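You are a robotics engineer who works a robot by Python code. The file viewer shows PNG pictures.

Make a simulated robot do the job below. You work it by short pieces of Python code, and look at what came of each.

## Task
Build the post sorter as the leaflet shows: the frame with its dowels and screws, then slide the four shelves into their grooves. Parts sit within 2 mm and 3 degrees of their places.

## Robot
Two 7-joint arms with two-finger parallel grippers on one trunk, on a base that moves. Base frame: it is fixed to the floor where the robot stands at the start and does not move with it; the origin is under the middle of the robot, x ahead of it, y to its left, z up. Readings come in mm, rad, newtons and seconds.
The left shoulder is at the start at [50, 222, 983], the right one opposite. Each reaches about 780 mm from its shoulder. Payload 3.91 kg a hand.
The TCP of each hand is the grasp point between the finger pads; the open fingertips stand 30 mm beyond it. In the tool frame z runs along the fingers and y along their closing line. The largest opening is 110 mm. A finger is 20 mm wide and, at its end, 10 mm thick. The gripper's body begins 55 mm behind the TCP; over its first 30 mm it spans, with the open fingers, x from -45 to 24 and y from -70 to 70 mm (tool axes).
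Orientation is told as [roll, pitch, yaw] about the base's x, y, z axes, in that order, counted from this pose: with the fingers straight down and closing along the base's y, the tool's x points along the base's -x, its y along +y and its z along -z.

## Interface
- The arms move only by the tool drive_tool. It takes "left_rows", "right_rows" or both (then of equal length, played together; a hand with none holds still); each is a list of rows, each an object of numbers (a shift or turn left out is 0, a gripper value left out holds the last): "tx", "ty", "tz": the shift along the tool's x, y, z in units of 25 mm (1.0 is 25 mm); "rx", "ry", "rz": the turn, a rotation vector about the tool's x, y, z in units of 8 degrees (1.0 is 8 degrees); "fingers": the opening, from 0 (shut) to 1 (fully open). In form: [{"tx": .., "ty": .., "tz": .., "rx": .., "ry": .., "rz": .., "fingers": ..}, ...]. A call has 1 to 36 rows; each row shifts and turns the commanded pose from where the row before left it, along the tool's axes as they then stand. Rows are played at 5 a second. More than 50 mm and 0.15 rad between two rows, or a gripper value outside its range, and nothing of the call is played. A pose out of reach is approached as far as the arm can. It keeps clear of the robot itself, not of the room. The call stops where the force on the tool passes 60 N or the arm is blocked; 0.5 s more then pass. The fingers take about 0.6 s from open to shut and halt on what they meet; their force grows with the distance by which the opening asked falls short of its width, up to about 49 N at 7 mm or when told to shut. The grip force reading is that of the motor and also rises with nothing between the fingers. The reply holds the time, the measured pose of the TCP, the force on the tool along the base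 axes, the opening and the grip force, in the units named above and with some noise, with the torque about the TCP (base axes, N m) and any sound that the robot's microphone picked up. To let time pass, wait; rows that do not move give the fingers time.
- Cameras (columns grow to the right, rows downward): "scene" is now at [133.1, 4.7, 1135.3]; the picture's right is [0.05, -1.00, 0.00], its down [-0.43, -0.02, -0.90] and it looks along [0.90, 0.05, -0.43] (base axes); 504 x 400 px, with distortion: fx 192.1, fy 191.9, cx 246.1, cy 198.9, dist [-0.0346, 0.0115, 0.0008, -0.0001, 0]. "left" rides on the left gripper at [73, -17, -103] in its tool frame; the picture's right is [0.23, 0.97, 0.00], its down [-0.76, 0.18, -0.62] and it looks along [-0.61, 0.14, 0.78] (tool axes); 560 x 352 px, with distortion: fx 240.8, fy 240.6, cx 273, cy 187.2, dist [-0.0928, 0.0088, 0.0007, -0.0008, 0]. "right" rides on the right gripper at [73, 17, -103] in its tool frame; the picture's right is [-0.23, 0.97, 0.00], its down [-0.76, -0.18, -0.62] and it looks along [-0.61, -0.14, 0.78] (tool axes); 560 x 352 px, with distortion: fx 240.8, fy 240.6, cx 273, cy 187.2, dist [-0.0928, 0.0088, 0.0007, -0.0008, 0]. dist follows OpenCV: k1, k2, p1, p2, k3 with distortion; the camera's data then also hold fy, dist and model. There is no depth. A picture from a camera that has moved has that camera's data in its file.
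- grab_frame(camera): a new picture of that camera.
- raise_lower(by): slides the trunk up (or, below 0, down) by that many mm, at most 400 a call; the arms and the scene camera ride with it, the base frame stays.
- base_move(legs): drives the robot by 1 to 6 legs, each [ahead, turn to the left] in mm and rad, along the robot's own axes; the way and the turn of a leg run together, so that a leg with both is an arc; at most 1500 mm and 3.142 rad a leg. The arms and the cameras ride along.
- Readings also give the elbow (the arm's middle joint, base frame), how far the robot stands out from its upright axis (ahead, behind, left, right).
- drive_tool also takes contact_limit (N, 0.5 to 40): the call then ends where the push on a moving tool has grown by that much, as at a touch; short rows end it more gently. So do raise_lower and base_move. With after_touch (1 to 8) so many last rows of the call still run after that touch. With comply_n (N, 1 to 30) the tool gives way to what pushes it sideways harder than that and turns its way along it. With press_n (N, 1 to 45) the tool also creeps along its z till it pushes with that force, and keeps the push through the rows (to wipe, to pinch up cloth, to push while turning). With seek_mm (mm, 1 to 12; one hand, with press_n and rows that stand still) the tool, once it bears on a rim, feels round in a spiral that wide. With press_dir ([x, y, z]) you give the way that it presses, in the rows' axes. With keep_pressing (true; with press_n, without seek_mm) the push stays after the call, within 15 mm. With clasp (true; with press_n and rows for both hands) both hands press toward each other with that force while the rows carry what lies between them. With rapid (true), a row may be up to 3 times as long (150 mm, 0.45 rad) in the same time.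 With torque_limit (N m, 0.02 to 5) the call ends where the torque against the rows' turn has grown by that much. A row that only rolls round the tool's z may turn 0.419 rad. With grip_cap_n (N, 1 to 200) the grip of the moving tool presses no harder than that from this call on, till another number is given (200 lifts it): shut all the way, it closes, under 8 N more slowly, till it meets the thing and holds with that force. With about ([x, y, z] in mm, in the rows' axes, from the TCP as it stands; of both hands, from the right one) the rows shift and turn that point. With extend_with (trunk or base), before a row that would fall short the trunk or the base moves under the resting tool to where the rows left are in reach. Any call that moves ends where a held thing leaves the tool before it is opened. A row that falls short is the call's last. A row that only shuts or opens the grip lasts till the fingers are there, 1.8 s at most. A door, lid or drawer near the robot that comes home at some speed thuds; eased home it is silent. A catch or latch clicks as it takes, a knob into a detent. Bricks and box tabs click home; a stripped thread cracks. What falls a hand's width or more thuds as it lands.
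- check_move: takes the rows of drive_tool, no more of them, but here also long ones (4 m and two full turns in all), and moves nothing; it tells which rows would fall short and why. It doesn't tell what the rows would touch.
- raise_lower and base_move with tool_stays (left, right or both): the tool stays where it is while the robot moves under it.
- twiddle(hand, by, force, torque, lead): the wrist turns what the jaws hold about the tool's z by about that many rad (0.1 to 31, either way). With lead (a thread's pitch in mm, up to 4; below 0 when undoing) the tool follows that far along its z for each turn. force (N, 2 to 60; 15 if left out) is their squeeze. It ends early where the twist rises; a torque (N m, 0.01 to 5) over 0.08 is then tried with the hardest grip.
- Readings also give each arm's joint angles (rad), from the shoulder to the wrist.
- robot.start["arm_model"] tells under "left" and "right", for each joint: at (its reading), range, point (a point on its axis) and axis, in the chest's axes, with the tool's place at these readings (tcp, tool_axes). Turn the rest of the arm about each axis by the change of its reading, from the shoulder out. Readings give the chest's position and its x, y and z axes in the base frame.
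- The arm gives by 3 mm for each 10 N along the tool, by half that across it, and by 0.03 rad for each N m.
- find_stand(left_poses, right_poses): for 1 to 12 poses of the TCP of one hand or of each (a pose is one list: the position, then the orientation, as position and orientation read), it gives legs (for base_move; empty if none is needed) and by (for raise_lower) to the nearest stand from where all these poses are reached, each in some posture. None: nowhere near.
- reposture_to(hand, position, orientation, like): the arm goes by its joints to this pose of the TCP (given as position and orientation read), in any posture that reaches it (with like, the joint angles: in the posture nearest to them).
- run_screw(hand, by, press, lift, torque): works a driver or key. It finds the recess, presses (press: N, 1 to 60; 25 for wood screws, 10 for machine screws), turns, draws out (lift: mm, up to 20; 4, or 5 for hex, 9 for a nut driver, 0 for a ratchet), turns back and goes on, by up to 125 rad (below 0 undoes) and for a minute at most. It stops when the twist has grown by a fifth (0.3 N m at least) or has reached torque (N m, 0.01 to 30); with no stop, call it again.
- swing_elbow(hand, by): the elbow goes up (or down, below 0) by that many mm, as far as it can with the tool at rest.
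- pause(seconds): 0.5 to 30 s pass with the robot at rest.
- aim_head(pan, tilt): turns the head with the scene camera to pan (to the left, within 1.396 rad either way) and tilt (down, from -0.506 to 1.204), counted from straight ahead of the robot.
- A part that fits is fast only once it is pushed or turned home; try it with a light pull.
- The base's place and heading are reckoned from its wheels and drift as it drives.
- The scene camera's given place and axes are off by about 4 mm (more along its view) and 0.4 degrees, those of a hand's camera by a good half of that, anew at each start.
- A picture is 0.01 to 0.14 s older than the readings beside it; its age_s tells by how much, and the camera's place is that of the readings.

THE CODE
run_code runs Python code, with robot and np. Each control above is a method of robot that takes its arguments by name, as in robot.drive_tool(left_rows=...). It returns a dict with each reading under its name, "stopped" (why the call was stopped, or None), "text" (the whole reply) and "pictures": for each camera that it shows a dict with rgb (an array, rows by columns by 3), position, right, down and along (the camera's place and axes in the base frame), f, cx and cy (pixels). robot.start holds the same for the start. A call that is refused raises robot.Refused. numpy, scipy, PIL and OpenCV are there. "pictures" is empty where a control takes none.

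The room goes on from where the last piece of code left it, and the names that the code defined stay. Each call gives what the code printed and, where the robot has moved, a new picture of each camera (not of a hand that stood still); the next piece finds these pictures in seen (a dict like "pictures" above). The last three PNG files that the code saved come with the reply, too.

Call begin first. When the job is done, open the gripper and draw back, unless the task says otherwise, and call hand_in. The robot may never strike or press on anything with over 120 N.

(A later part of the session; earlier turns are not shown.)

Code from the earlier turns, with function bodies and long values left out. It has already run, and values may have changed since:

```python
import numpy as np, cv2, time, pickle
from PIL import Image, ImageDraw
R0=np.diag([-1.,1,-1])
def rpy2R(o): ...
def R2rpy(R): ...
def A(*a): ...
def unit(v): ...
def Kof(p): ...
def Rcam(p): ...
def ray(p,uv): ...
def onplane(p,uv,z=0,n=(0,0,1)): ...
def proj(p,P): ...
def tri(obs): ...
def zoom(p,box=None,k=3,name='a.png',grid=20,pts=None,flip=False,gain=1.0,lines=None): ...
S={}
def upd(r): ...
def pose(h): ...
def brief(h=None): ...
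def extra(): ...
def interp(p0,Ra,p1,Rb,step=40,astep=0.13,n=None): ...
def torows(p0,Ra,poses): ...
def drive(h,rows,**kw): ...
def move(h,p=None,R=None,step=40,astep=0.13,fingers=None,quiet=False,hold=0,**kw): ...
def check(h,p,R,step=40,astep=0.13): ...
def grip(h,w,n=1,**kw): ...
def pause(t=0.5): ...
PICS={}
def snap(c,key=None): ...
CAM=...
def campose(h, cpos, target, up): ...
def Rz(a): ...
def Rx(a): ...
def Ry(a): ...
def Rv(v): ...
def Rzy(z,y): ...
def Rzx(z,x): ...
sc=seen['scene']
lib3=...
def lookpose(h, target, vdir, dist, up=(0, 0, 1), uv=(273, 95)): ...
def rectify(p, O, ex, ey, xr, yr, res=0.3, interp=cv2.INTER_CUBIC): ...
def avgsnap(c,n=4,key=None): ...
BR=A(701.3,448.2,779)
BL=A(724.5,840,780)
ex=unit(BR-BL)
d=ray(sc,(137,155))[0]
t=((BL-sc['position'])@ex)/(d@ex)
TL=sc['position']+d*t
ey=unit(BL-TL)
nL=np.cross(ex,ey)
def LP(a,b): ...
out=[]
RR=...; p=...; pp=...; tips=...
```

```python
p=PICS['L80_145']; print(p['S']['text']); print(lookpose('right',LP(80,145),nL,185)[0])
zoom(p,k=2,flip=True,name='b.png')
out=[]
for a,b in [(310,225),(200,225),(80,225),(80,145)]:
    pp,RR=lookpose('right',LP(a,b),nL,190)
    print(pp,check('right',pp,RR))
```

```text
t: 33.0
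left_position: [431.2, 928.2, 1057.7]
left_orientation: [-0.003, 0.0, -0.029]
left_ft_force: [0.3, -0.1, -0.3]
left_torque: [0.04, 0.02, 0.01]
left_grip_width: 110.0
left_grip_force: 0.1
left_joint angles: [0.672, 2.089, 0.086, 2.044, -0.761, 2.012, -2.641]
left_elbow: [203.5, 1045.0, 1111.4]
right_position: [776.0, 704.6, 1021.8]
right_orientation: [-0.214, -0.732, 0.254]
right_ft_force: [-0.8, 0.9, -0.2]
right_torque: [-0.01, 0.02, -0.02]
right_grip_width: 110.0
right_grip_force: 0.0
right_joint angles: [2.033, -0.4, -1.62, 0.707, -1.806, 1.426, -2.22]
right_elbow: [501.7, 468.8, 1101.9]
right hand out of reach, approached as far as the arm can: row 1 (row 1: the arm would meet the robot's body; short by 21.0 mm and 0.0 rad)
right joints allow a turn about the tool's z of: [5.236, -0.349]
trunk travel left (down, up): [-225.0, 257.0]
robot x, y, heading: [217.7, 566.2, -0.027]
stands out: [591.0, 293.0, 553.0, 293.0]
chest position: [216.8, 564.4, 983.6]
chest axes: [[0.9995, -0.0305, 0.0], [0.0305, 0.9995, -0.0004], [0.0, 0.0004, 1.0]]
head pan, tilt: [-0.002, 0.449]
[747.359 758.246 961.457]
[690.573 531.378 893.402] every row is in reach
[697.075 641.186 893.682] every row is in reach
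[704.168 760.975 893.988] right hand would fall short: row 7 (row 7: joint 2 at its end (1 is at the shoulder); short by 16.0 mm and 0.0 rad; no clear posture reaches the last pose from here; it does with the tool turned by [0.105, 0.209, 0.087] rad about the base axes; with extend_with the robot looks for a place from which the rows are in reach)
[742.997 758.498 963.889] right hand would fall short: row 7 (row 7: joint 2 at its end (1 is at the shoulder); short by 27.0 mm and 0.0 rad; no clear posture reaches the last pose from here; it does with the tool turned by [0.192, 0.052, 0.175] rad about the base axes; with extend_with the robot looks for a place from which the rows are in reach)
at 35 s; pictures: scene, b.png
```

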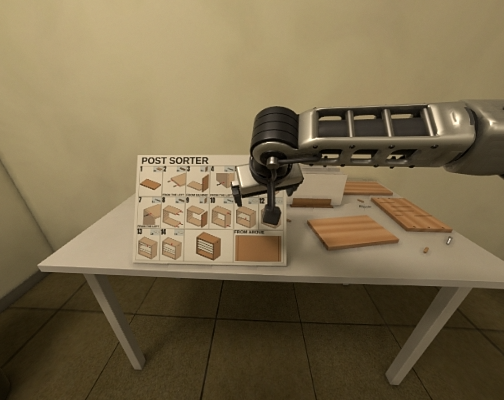

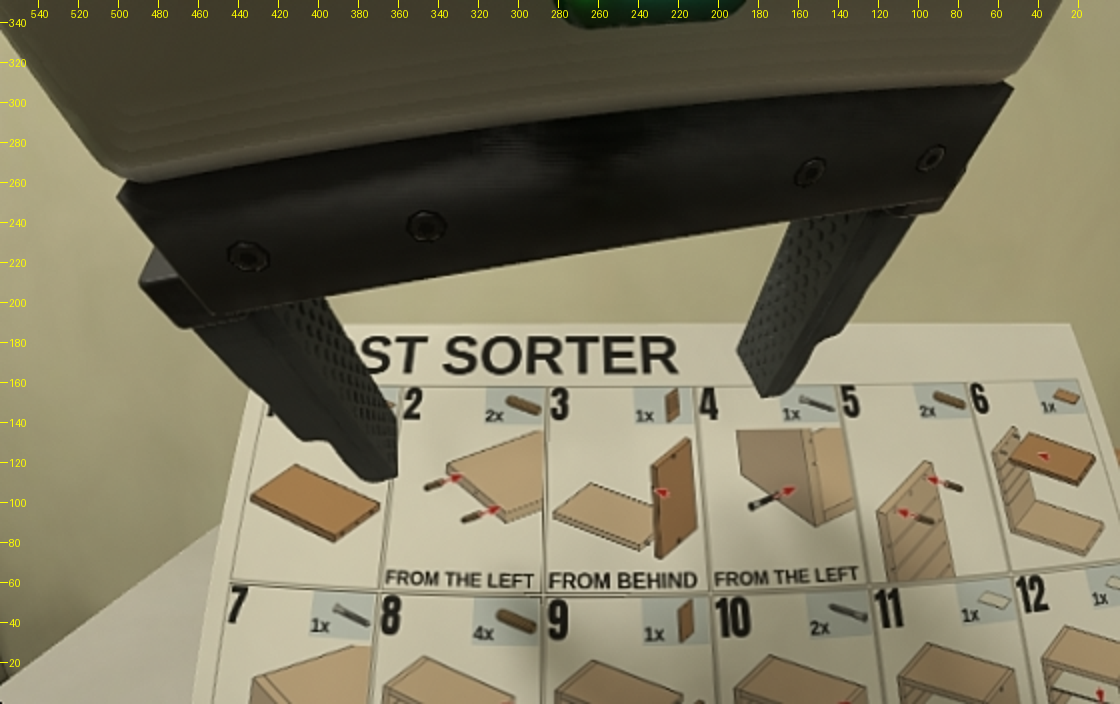

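```python
lib4=r'''
def extra():
    std=('t:','left_','right_','trunk travel','robot x','stands out','chest','head pan','left joints allow','right joints allow')
    L=[l for l in (S['text'] or '').split('\n') if l.strip() and not l.startswith(std)]
    if L: print('  >>',' | '.join(L))
def move(h,p=None,R=None,step=40,astep=0.13,fingers=None,quiet=False,hold=0,**kw):
    p0,Ra=pose(h)
    p=p0 if p is None else A(p); R=Ra if R is None else R
    rows=torows(p0,Ra,interp(p0,Ra,p,R,step,astep))+[{} for _ in range(hold)]
    if fingers is not None: rows[0]['fingers']=float(np.clip(fingers/110,0,1))
    for i in range(0,len(rows),36):
        r=drive(h,rows[i:i+36],**kw)
        if r['stopped']: break
    if not quiet or r['stopped']: brief(h)
    extra()
    return r
'''
open('lib4.py','w').write(lib4); exec(lib4)
out=[]
for a,b in [(310,225),(200,225),(130,190)]:
    pp,RR=lookpose('right',LP(a,b),nL,190,uv=(273,85))
    move('right',pp,RR)
    p=avgsnap('right',4,'L%d_%d'%(a,b))
Image.fromarray(np.hstack([rectify(PICS['L200_225'],TL,ex,ey,(120,270),(175,280),0.2),rectify(PICS['L310_225'],TL,ex,ey,(250,400),(175,280),0.2)])).save('a.png')
Image.fromarray(rectify(PICS['L130_190'],TL,ex,ey,(0,200),(100,280),0.2)).save('b.png')
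pp,RR=lookpose('right',LP(300,100),nL,300); move('right',pp,RR)
```

```text
R p [691.2, 532.3, 895.5] o [-0.226, -0.771, 0.264] F [-0.3, -0.7, -1.1] T [-0.01, 0.0, 0.0] w 110.0 g 0.1 
R p [696.4, 639.0, 901.0] o [-0.224, -0.757, 0.259] F [-0.1, -0.2, -0.3] T [-0.02, 0.01, 0.0] w 110.0 g 0.1 
R p [722.7, 711.7, 927.5] o [-0.229, -0.767, 0.263] F [0.3, 0.0, -0.2] T [0.0, -0.01, 0.0] w 110.0 g 0.1 
R p [655.5, 546.4, 1054.6] o [-0.213, -0.736, 0.259] F [-0.8, 0.1, -0.2] T [-0.03, 0.0, 0.0] w 110.0 g 0.1
at 40 s; pictures: scene, right, a.png, b.png
```

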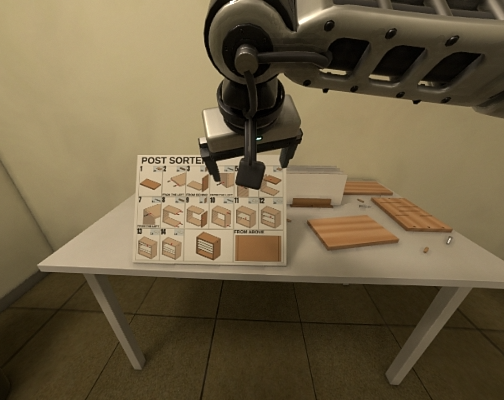

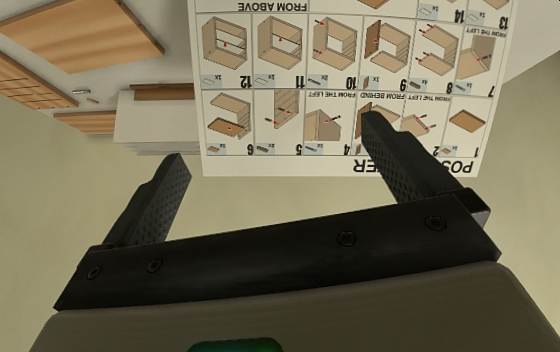

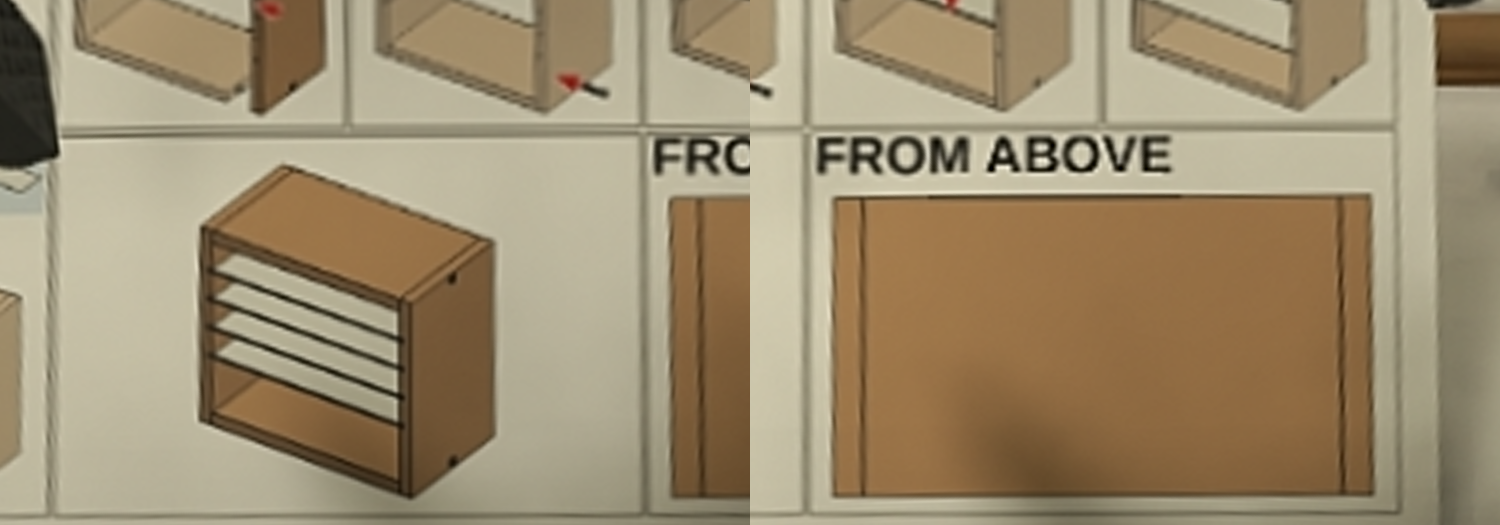

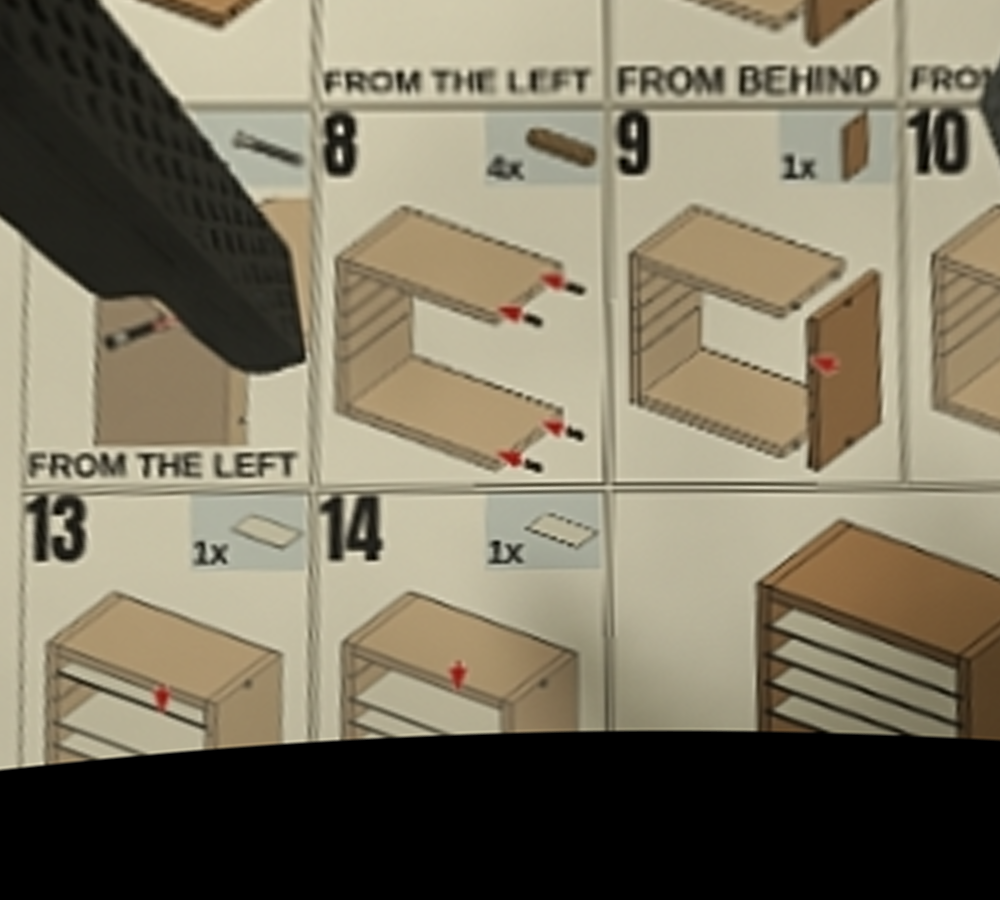

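```python
move('right',A(520,380,1090),Rz(-0.08)@R0)
r=upd(robot.raise_lower(by=200)); brief(); extra()
pp,RR=lookpose('right',A(1050,450,760),unit([0.55,0.15,-0.85]),650,up=(1,0,0),uv=(273,100))
print(pp,check('right',pp,RR))
move('right',pp,RR)
r=upd(robot.aim_head(pan=-0.3,tilt=0.6))
p=avgsnap('right',3,'ov1'); zoom(p,(0,0,560,240),k=3,flip=True)
```

```text
R p [520.7, 376.7, 1090.7] o [0.003, 0.003, -0.081] F [-0.5, -0.1, 0.5] T [-0.02, -0.02, 0.03] w 110.0 g 0.1 
L p [431.2, 927.9, 1258.9] o [0.002, 0.001, -0.031] F [0.7, -0.6, -0.6] T [0.0, -0.01, 0.03] w 110.0 g 0.1 
R p [519.8, 375.4, 1290.2] o [0.001, 0.001, -0.081] F [0.5, 0.2, 1.3] T [0.02, -0.01, -0.02] w 110.0 g 0.0 
[ 798.211  369.064 1219.123] every row is in reach
R p [800.5, 370.1, 1220.4] o [0.118, -0.269, 0.199] F [0.0, -0.7, 0.0] T [-0.03, -0.03, 0.0] w 110.0 g 0.1
at 48 s; pictures: scene, right, left, a.png
```

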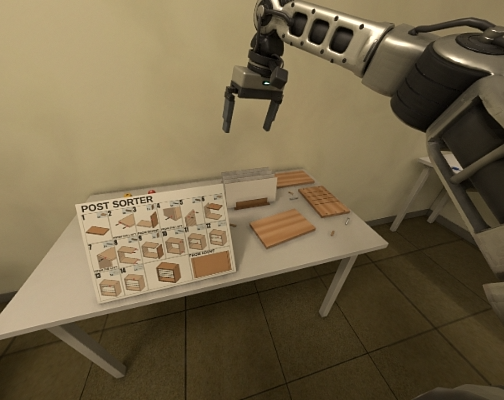

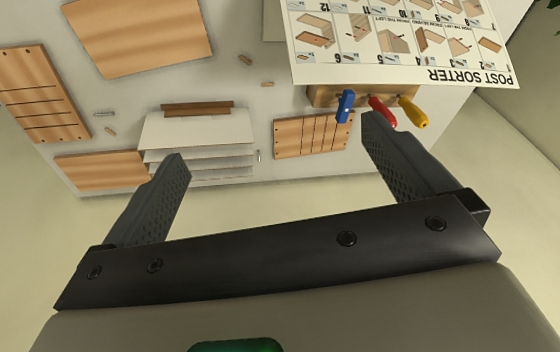

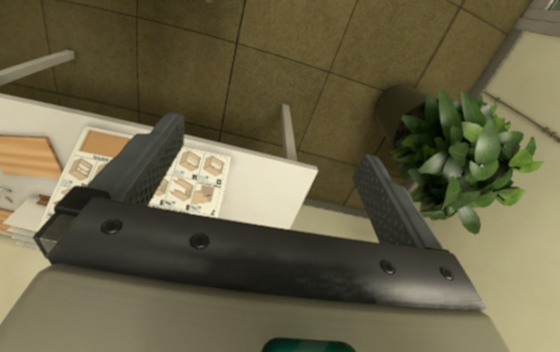

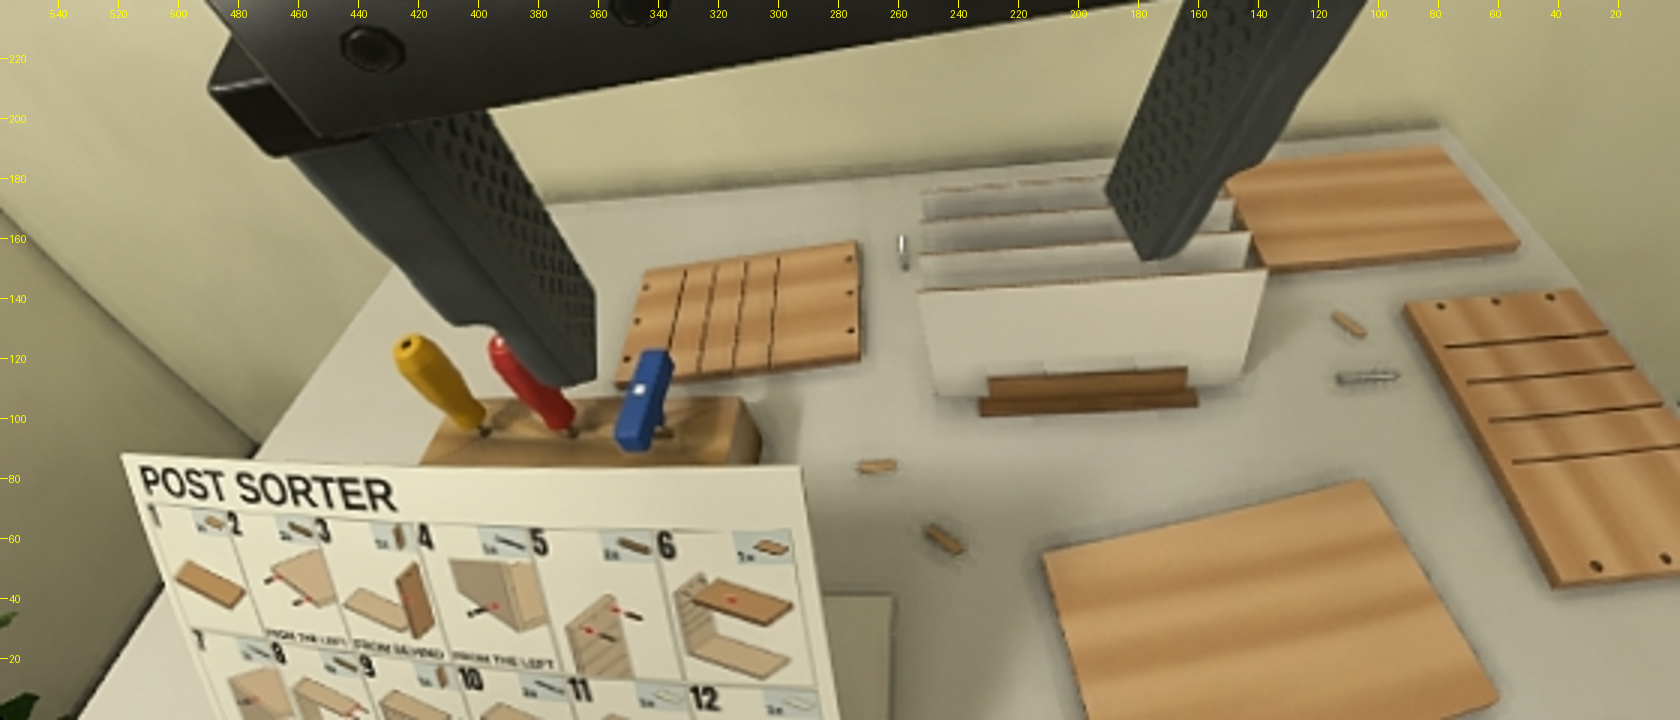

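```python
pp,RR=lookpose('right',A(1080,640,760),unit([0.25,0.35,-0.9]),560,up=(1,0,0),uv=(273,90))
print(pp,check('right',pp,RR))
pp2,RR2=lookpose('right',A(300,560,600),unit([-0.35,0.35,-0.9]),600,up=(1,0,0),uv=(273,80))
print(pp2,R2rpy(RR2),check('right',pp2,RR2))
```

```text
[1010.946  481.848 1166.91 ] right hand would fall short: row 2, 3, 4, 5, 6, 7 (row 2: joint 7 at its end (1 is at the shoulder); short by 33.0 mm and 0.052 rad; no clear posture reaches the last pose from here; it does with the base 300.0 mm ahead and 0.0 to the left; with extend_with the robot looks for a place from which the rows are in reach)
[ 508.042  401.778 1007.09 ] [0.552 0.445 0.474] every row is in reach
at 48 s; pictures: scene
```

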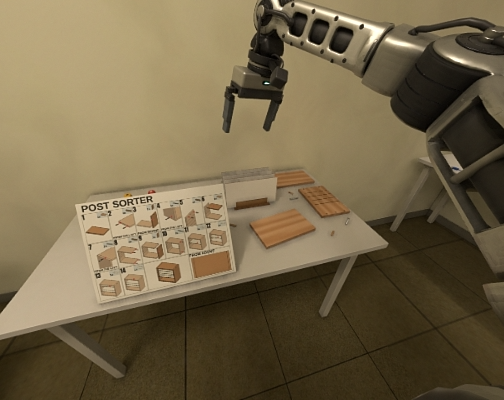

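```python
move('right',A(560,330,1200),Rz(-0.03)@R0)
move('right',pp2+A(30,-60,40),RR2)
p=avgsnap('right',2); zoom(p,(0,0,560,240),k=2,flip=True,gain=1.5)
```

```text
R p [559.7, 328.0, 1196.0] o [-0.002, -0.001, -0.03] F [-0.7, -0.5, 0.0] T [0.0, -0.05, 0.02] w 110.0 g 0.0 
R p [536.5, 346.3, 1048.3] o [0.558, 0.446, 0.473] F [0.5, 0.6, -0.4] T [-0.02, 0.03, -0.02] w 110.0 g 0.0
at 51 s; pictures: scene, right, a.png
```

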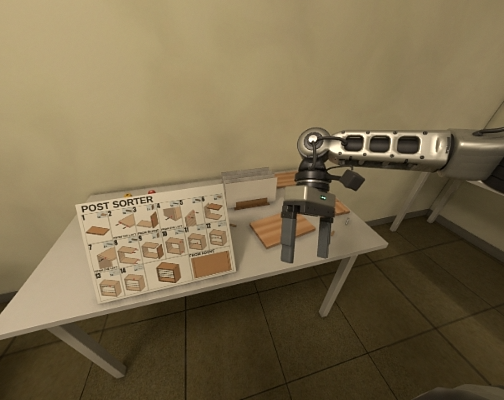

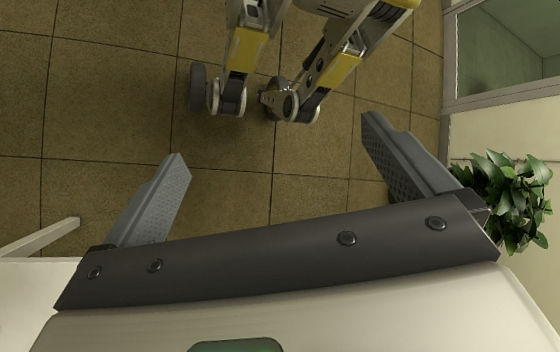

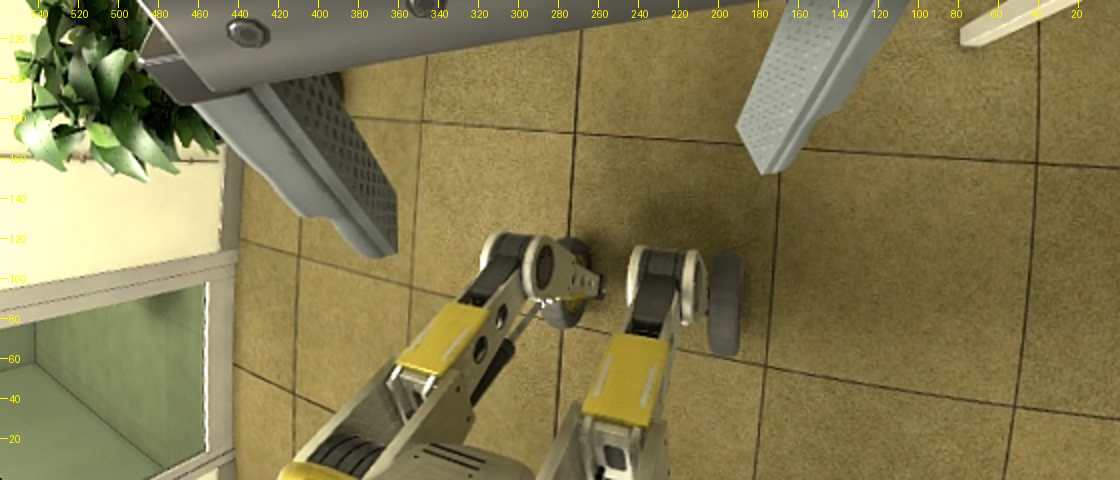

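```python
move('right',A(560,330,1220),Rz(-0.03)@R0)
r=upd(robot.base_move(legs=[[0,-0.055],[230,0]])); print(r['text'])
pp,RR=lookpose('right',A(1100,640,760),unit([0.3,0.35,-0.9]),560,up=(1,0.5,0),uv=(273,90))
print(pp,R2rpy(RR),check('right',pp,RR))
```

```text
R p [558.8, 329.0, 1221.4] o [-0.001, -0.001, -0.033] F [0.0, -1.9, -0.1] T [-0.01, 0.04, 0.05] w 110.0 g 0.1 
t: 55.7
left_position: [689.1, 894.6, 1258.3]
left_orientation: [0.0, 0.002, -0.084]
left_ft_force: [1.1, 0.1, 0.3]
left_torque: [0.01, 0.02, 0.02]
left_grip_width: 110.0
left_grip_force: 0.0
left_joint angles: [0.674, 2.093, 0.082, 2.046, -0.761, 2.009, -2.644]
left_elbow: [469.3, 1019.9, 1314.0]
right_position: [785.6, 289.1, 1221.9]
right_orientation: [-0.001, -0.002, -0.085]
right_ft_force: [0.0, -0.2, 0.0]
right_torque: [-0.01, 0.02, 0.02]
right_grip_width: 110.0
right_grip_force: 0.1
right_joint angles: [2.347, 0.925, -1.73, 1.894, -0.976, 1.859, -2.121]
right_elbow: [608.9, 81.7, 1317.5]
trunk travel left (down, up): [-426.0, 56.0]
robot x, y, heading: [455.8, 544.4, -0.078]
stands out: [396.0, 293.0, 552.0, 513.0]
chest position: [456.7, 544.6, 1185.3]
chest axes: [[0.9965, -0.0834, -0.0004], [0.0834, 0.9965, 0.0], [0.0004, 0.0, 1.0]]
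head pan, tilt: [-0.298, 0.599]
[1005.549  501.956 1169.119] [ 0.161 -0.184  0.664] right hand would fall short: row 8 (row 8: joint 7 at its end (1 is at the shoulder); short by 11.0 mm and 0.035 rad; another posture of the arm reaches the last pose; with extend_with the robot looks for a place from which the rows are in reach)
at 56 s; pictures: scene, right, left
```

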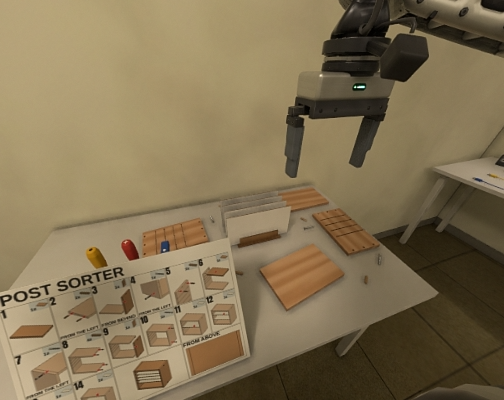

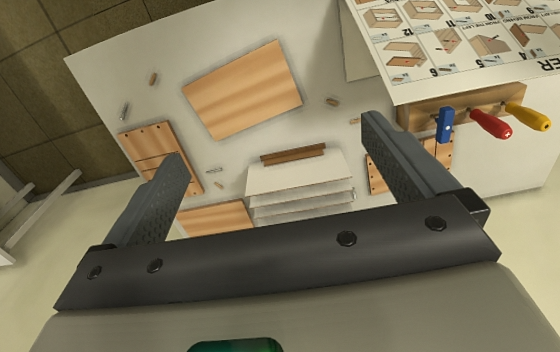

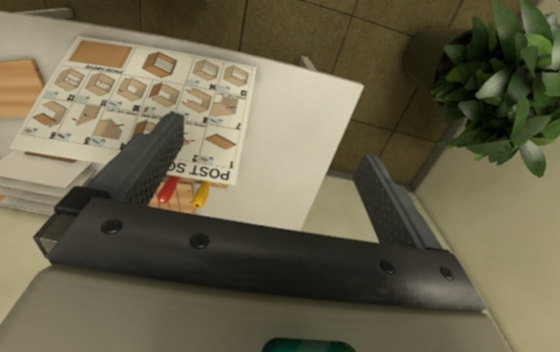

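```python
PICS['s1']=seen['scene']; PICS['r1']=avgsnap('right',3)
move('right',A(960,480,1170),Rz(0.3)@Ry(-0.15)@R0)
PICS['r2']=avgsnap('right',3)
move('right',A(980,250,1170),Rz(0.1)@Ry(-0.3)@R0)
PICS['r3']=avgsnap('right',3)
move('right',A(880,50,1170),Rz(-0.1)@Ry(-0.3)@R0)
PICS['r4']=avgsnap('right',3)
for k,n in zip(('r2','r3','r4'),'abc'): zoom(PICS[k],(0,0,560,240),k=3,flip=True,name=n+'.png')
```

```text
R p [959.0, 481.5, 1167.1] o [0.002, -0.147, 0.298] F [-0.9, -0.4, -0.2] T [-0.02, 0.0, -0.01] w 110.0 g 0.0 
R p [979.5, 250.9, 1169.6] o [0.0, -0.304, 0.104] F [-0.5, -0.1, 0.5] T [0.02, -0.04, 0.01] w 110.0 g 0.1 
R p [879.5, 45.8, 1175.2] o [0.002, -0.305, -0.1] F [0.5, 0.6, -0.2] T [0.01, 0.01, -0.01] w 110.0 g 0.1
at 61 s; pictures: scene, right, a.png, b.png, c.png
```

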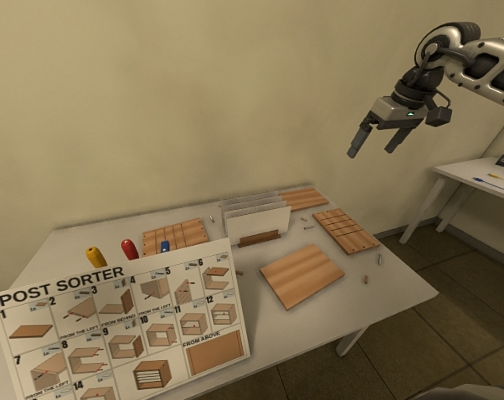

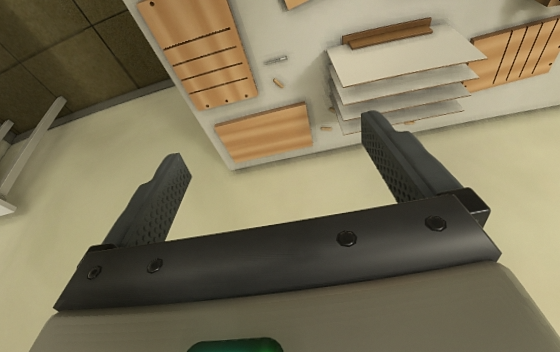

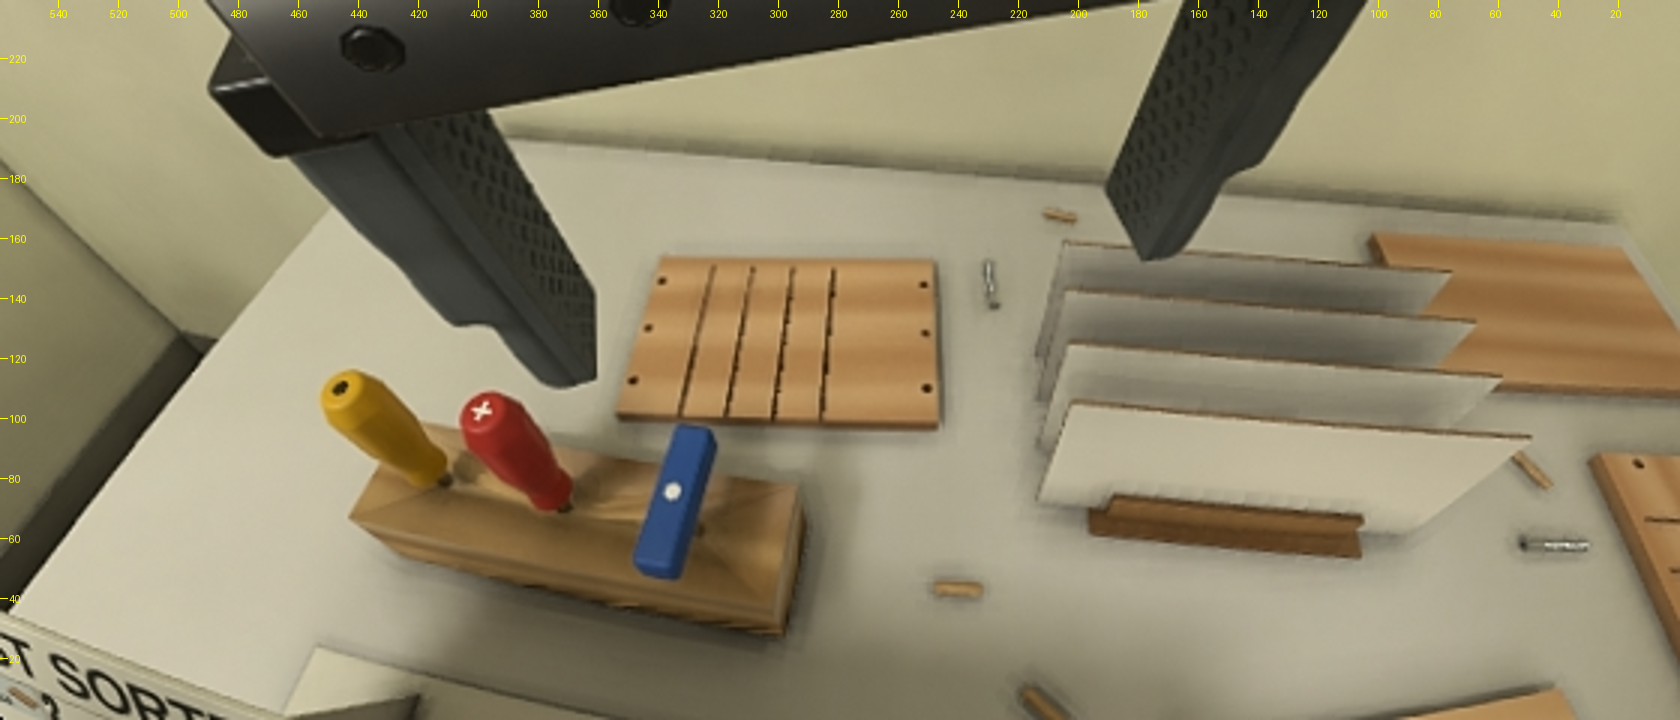

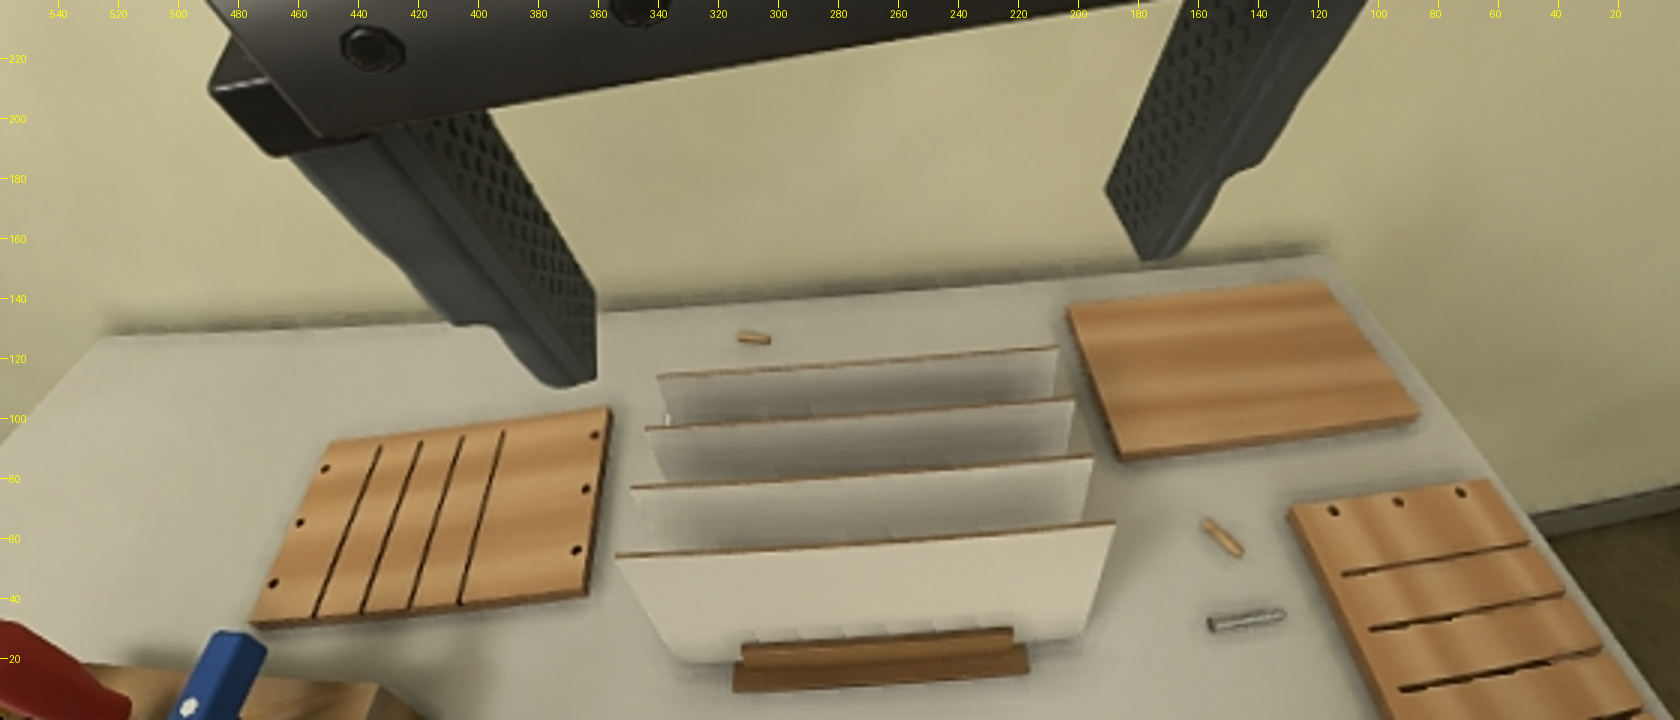

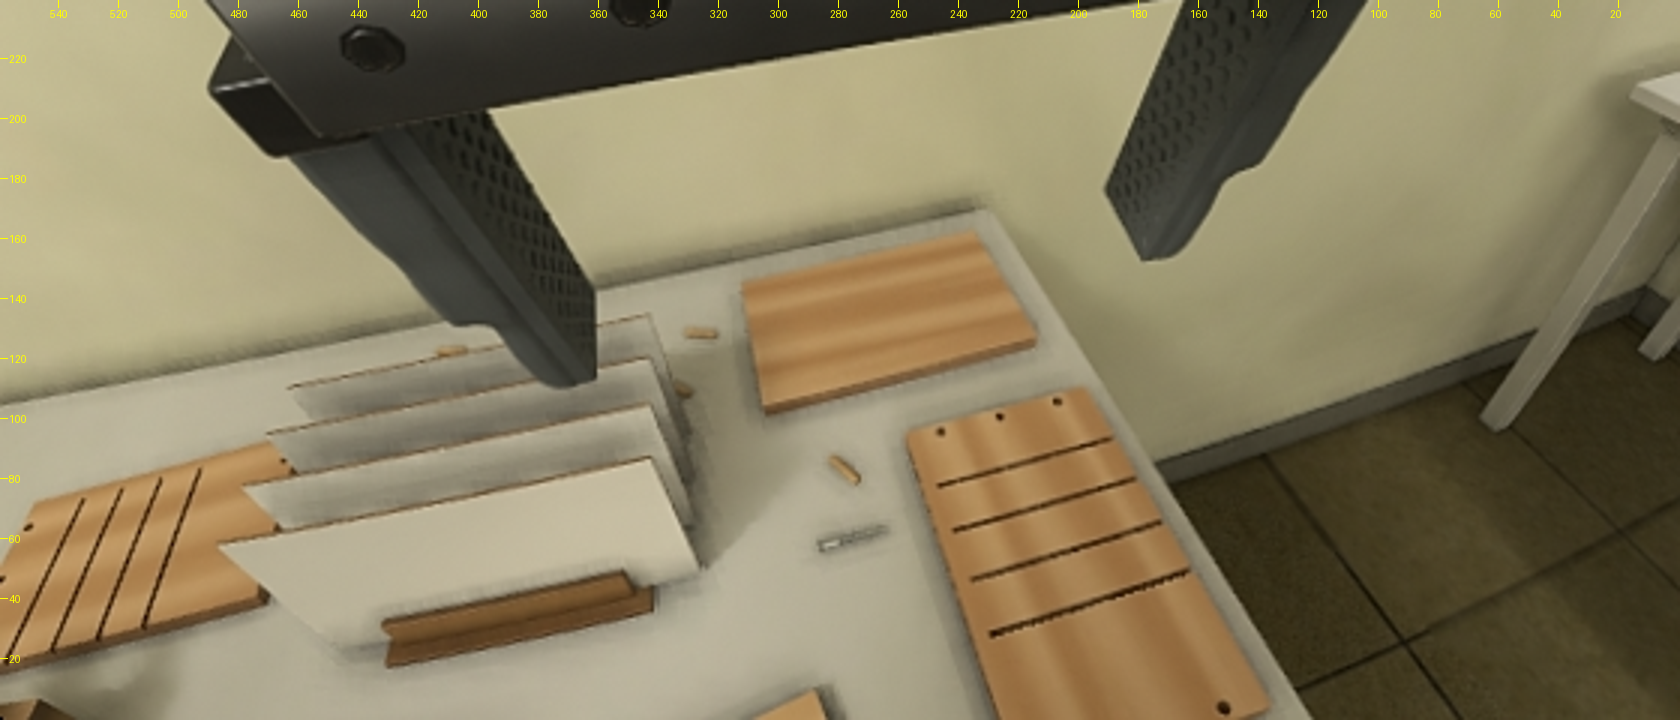

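```python
r1,r2,r3,r4=[PICS[k] for k in('r1','r2','r3','r4')]
def fz(x,y,k=3,W=560,H=240): return (W-1-((x+.5)/k-.5), H-1-((y+.5)/k-.5))
for a,b in [((923,285),(594,435)),((926,388),(576,550)),((632,380),(273,583)),((661,281),(325,468)),((1060,216),(754,338)),((1072,403),(615,555)),((1531,437),(1114,522))]:
    print(tri([(r2,fz(*a)),(r3,fz(*b))]))
for a,b in [((1334,511),(940,432)),((1461,493),(1057,402)),((1223,538),(845,470)),((1067,307),(741,281)),((1418,412),(1036,337)),((1114,522),(651,458))]:
    print(tri([(r3,fz(*a)),(r4,fz(*b))]))
```

```text
(array([1238.291,  459.627,  761.687]), [[0.0, -0.3], [0.0, 0.3]])
(array([1142.465,  456.476,  762.597]), [[0.0, -0.3], [0.0, 0.3]])
(array([1136.74 ,  683.031,  760.434]), [[0.0, -0.3], [-0.0, 0.4]])
(array([1232.759,  685.284,  760.104]), [[0.0, -0.2], [-0.0, 0.2]])
(array([1330.068,  332.411,  751.289]), [[0.0, -0.3], [0.0, 0.3]])
(array([1065.302,  381.118,  893.455]), [[-0.0, -0.1], [0.0, 0.1]])
(array([1044.994,  133.128,  895.395]), [[-0.1, -0.5], [0.1, 0.5]])
(array([1079.35 ,  -56.465,  773.071]), [[0.0, -0.2], [-0.0, 0.2]])
(array([1070.914, -151.206,  772.315]), [[0.0, -0.3], [-0.0, 0.3]])
(array([1083.932,   18.385,  758.264]), [[0.0, -0.3], [-0.0, 0.2]])
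(array([1299.557,   53.885,  770.192]), [[-0.1, 0.4], [0.0, -0.4]])
(array([1139.589, -171.887,  766.572]), [[0.0, -0.4], [-0.0, 0.4]])
(array([1043.471,  133.66 ,  896.021]), [[0.0, -0.3], [-0.0, 0.2]])
at 61 s; pictures: none, as the robot has not moved
```

```python
def topview(p,c,half,z,res=1.0,yaw=0.0,grid=50):
    # view from above, up = +x(rotated by yaw), left = +y
    f=Rz(yaw)[:,0]; l=Rz(yaw)[:,1]
    hx,hy=(half,half) if np.isscalar(half) else half
    im=rectify(p,A(c[0],c[1],z),-l,-f,(-hy,hy),(-hx,hx),res)
    I=Image.fromarray(im); D=ImageDraw.Draw(I)
    if grid:
        for g in np.arange(-int(hy//grid)*grid,hy,grid):
            u=(g+hy)/res; D.line([(u,0),(u,8)],fill=(255,255,0)); D.text((u-8,9),'%g'%round(-g+(c[1] if yaw==0 else 0),1),fill=(255,0,0))
        for g in np.arange(-int(hx//grid)*grid,hx,grid):
            v=(g+hx)/res; D.line([(0,v),(8,v)],fill=(255,255,0)); D.text((10,v-5),'%g'%round(-g+(c[0] if yaw==0 else 0),1),fill=(255,0,0))
    return I
topview(r1,(1050,350),(400,600),750,0.8).save('a.png')
topview(r2,(1050,350),(400,600),750,0.8).save('b.png')
topview(r4,(1050,350),(400,600),750,0.8).save('c.png')
```

```text
at 61 s; pictures: a.png, b.png, c.png
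```

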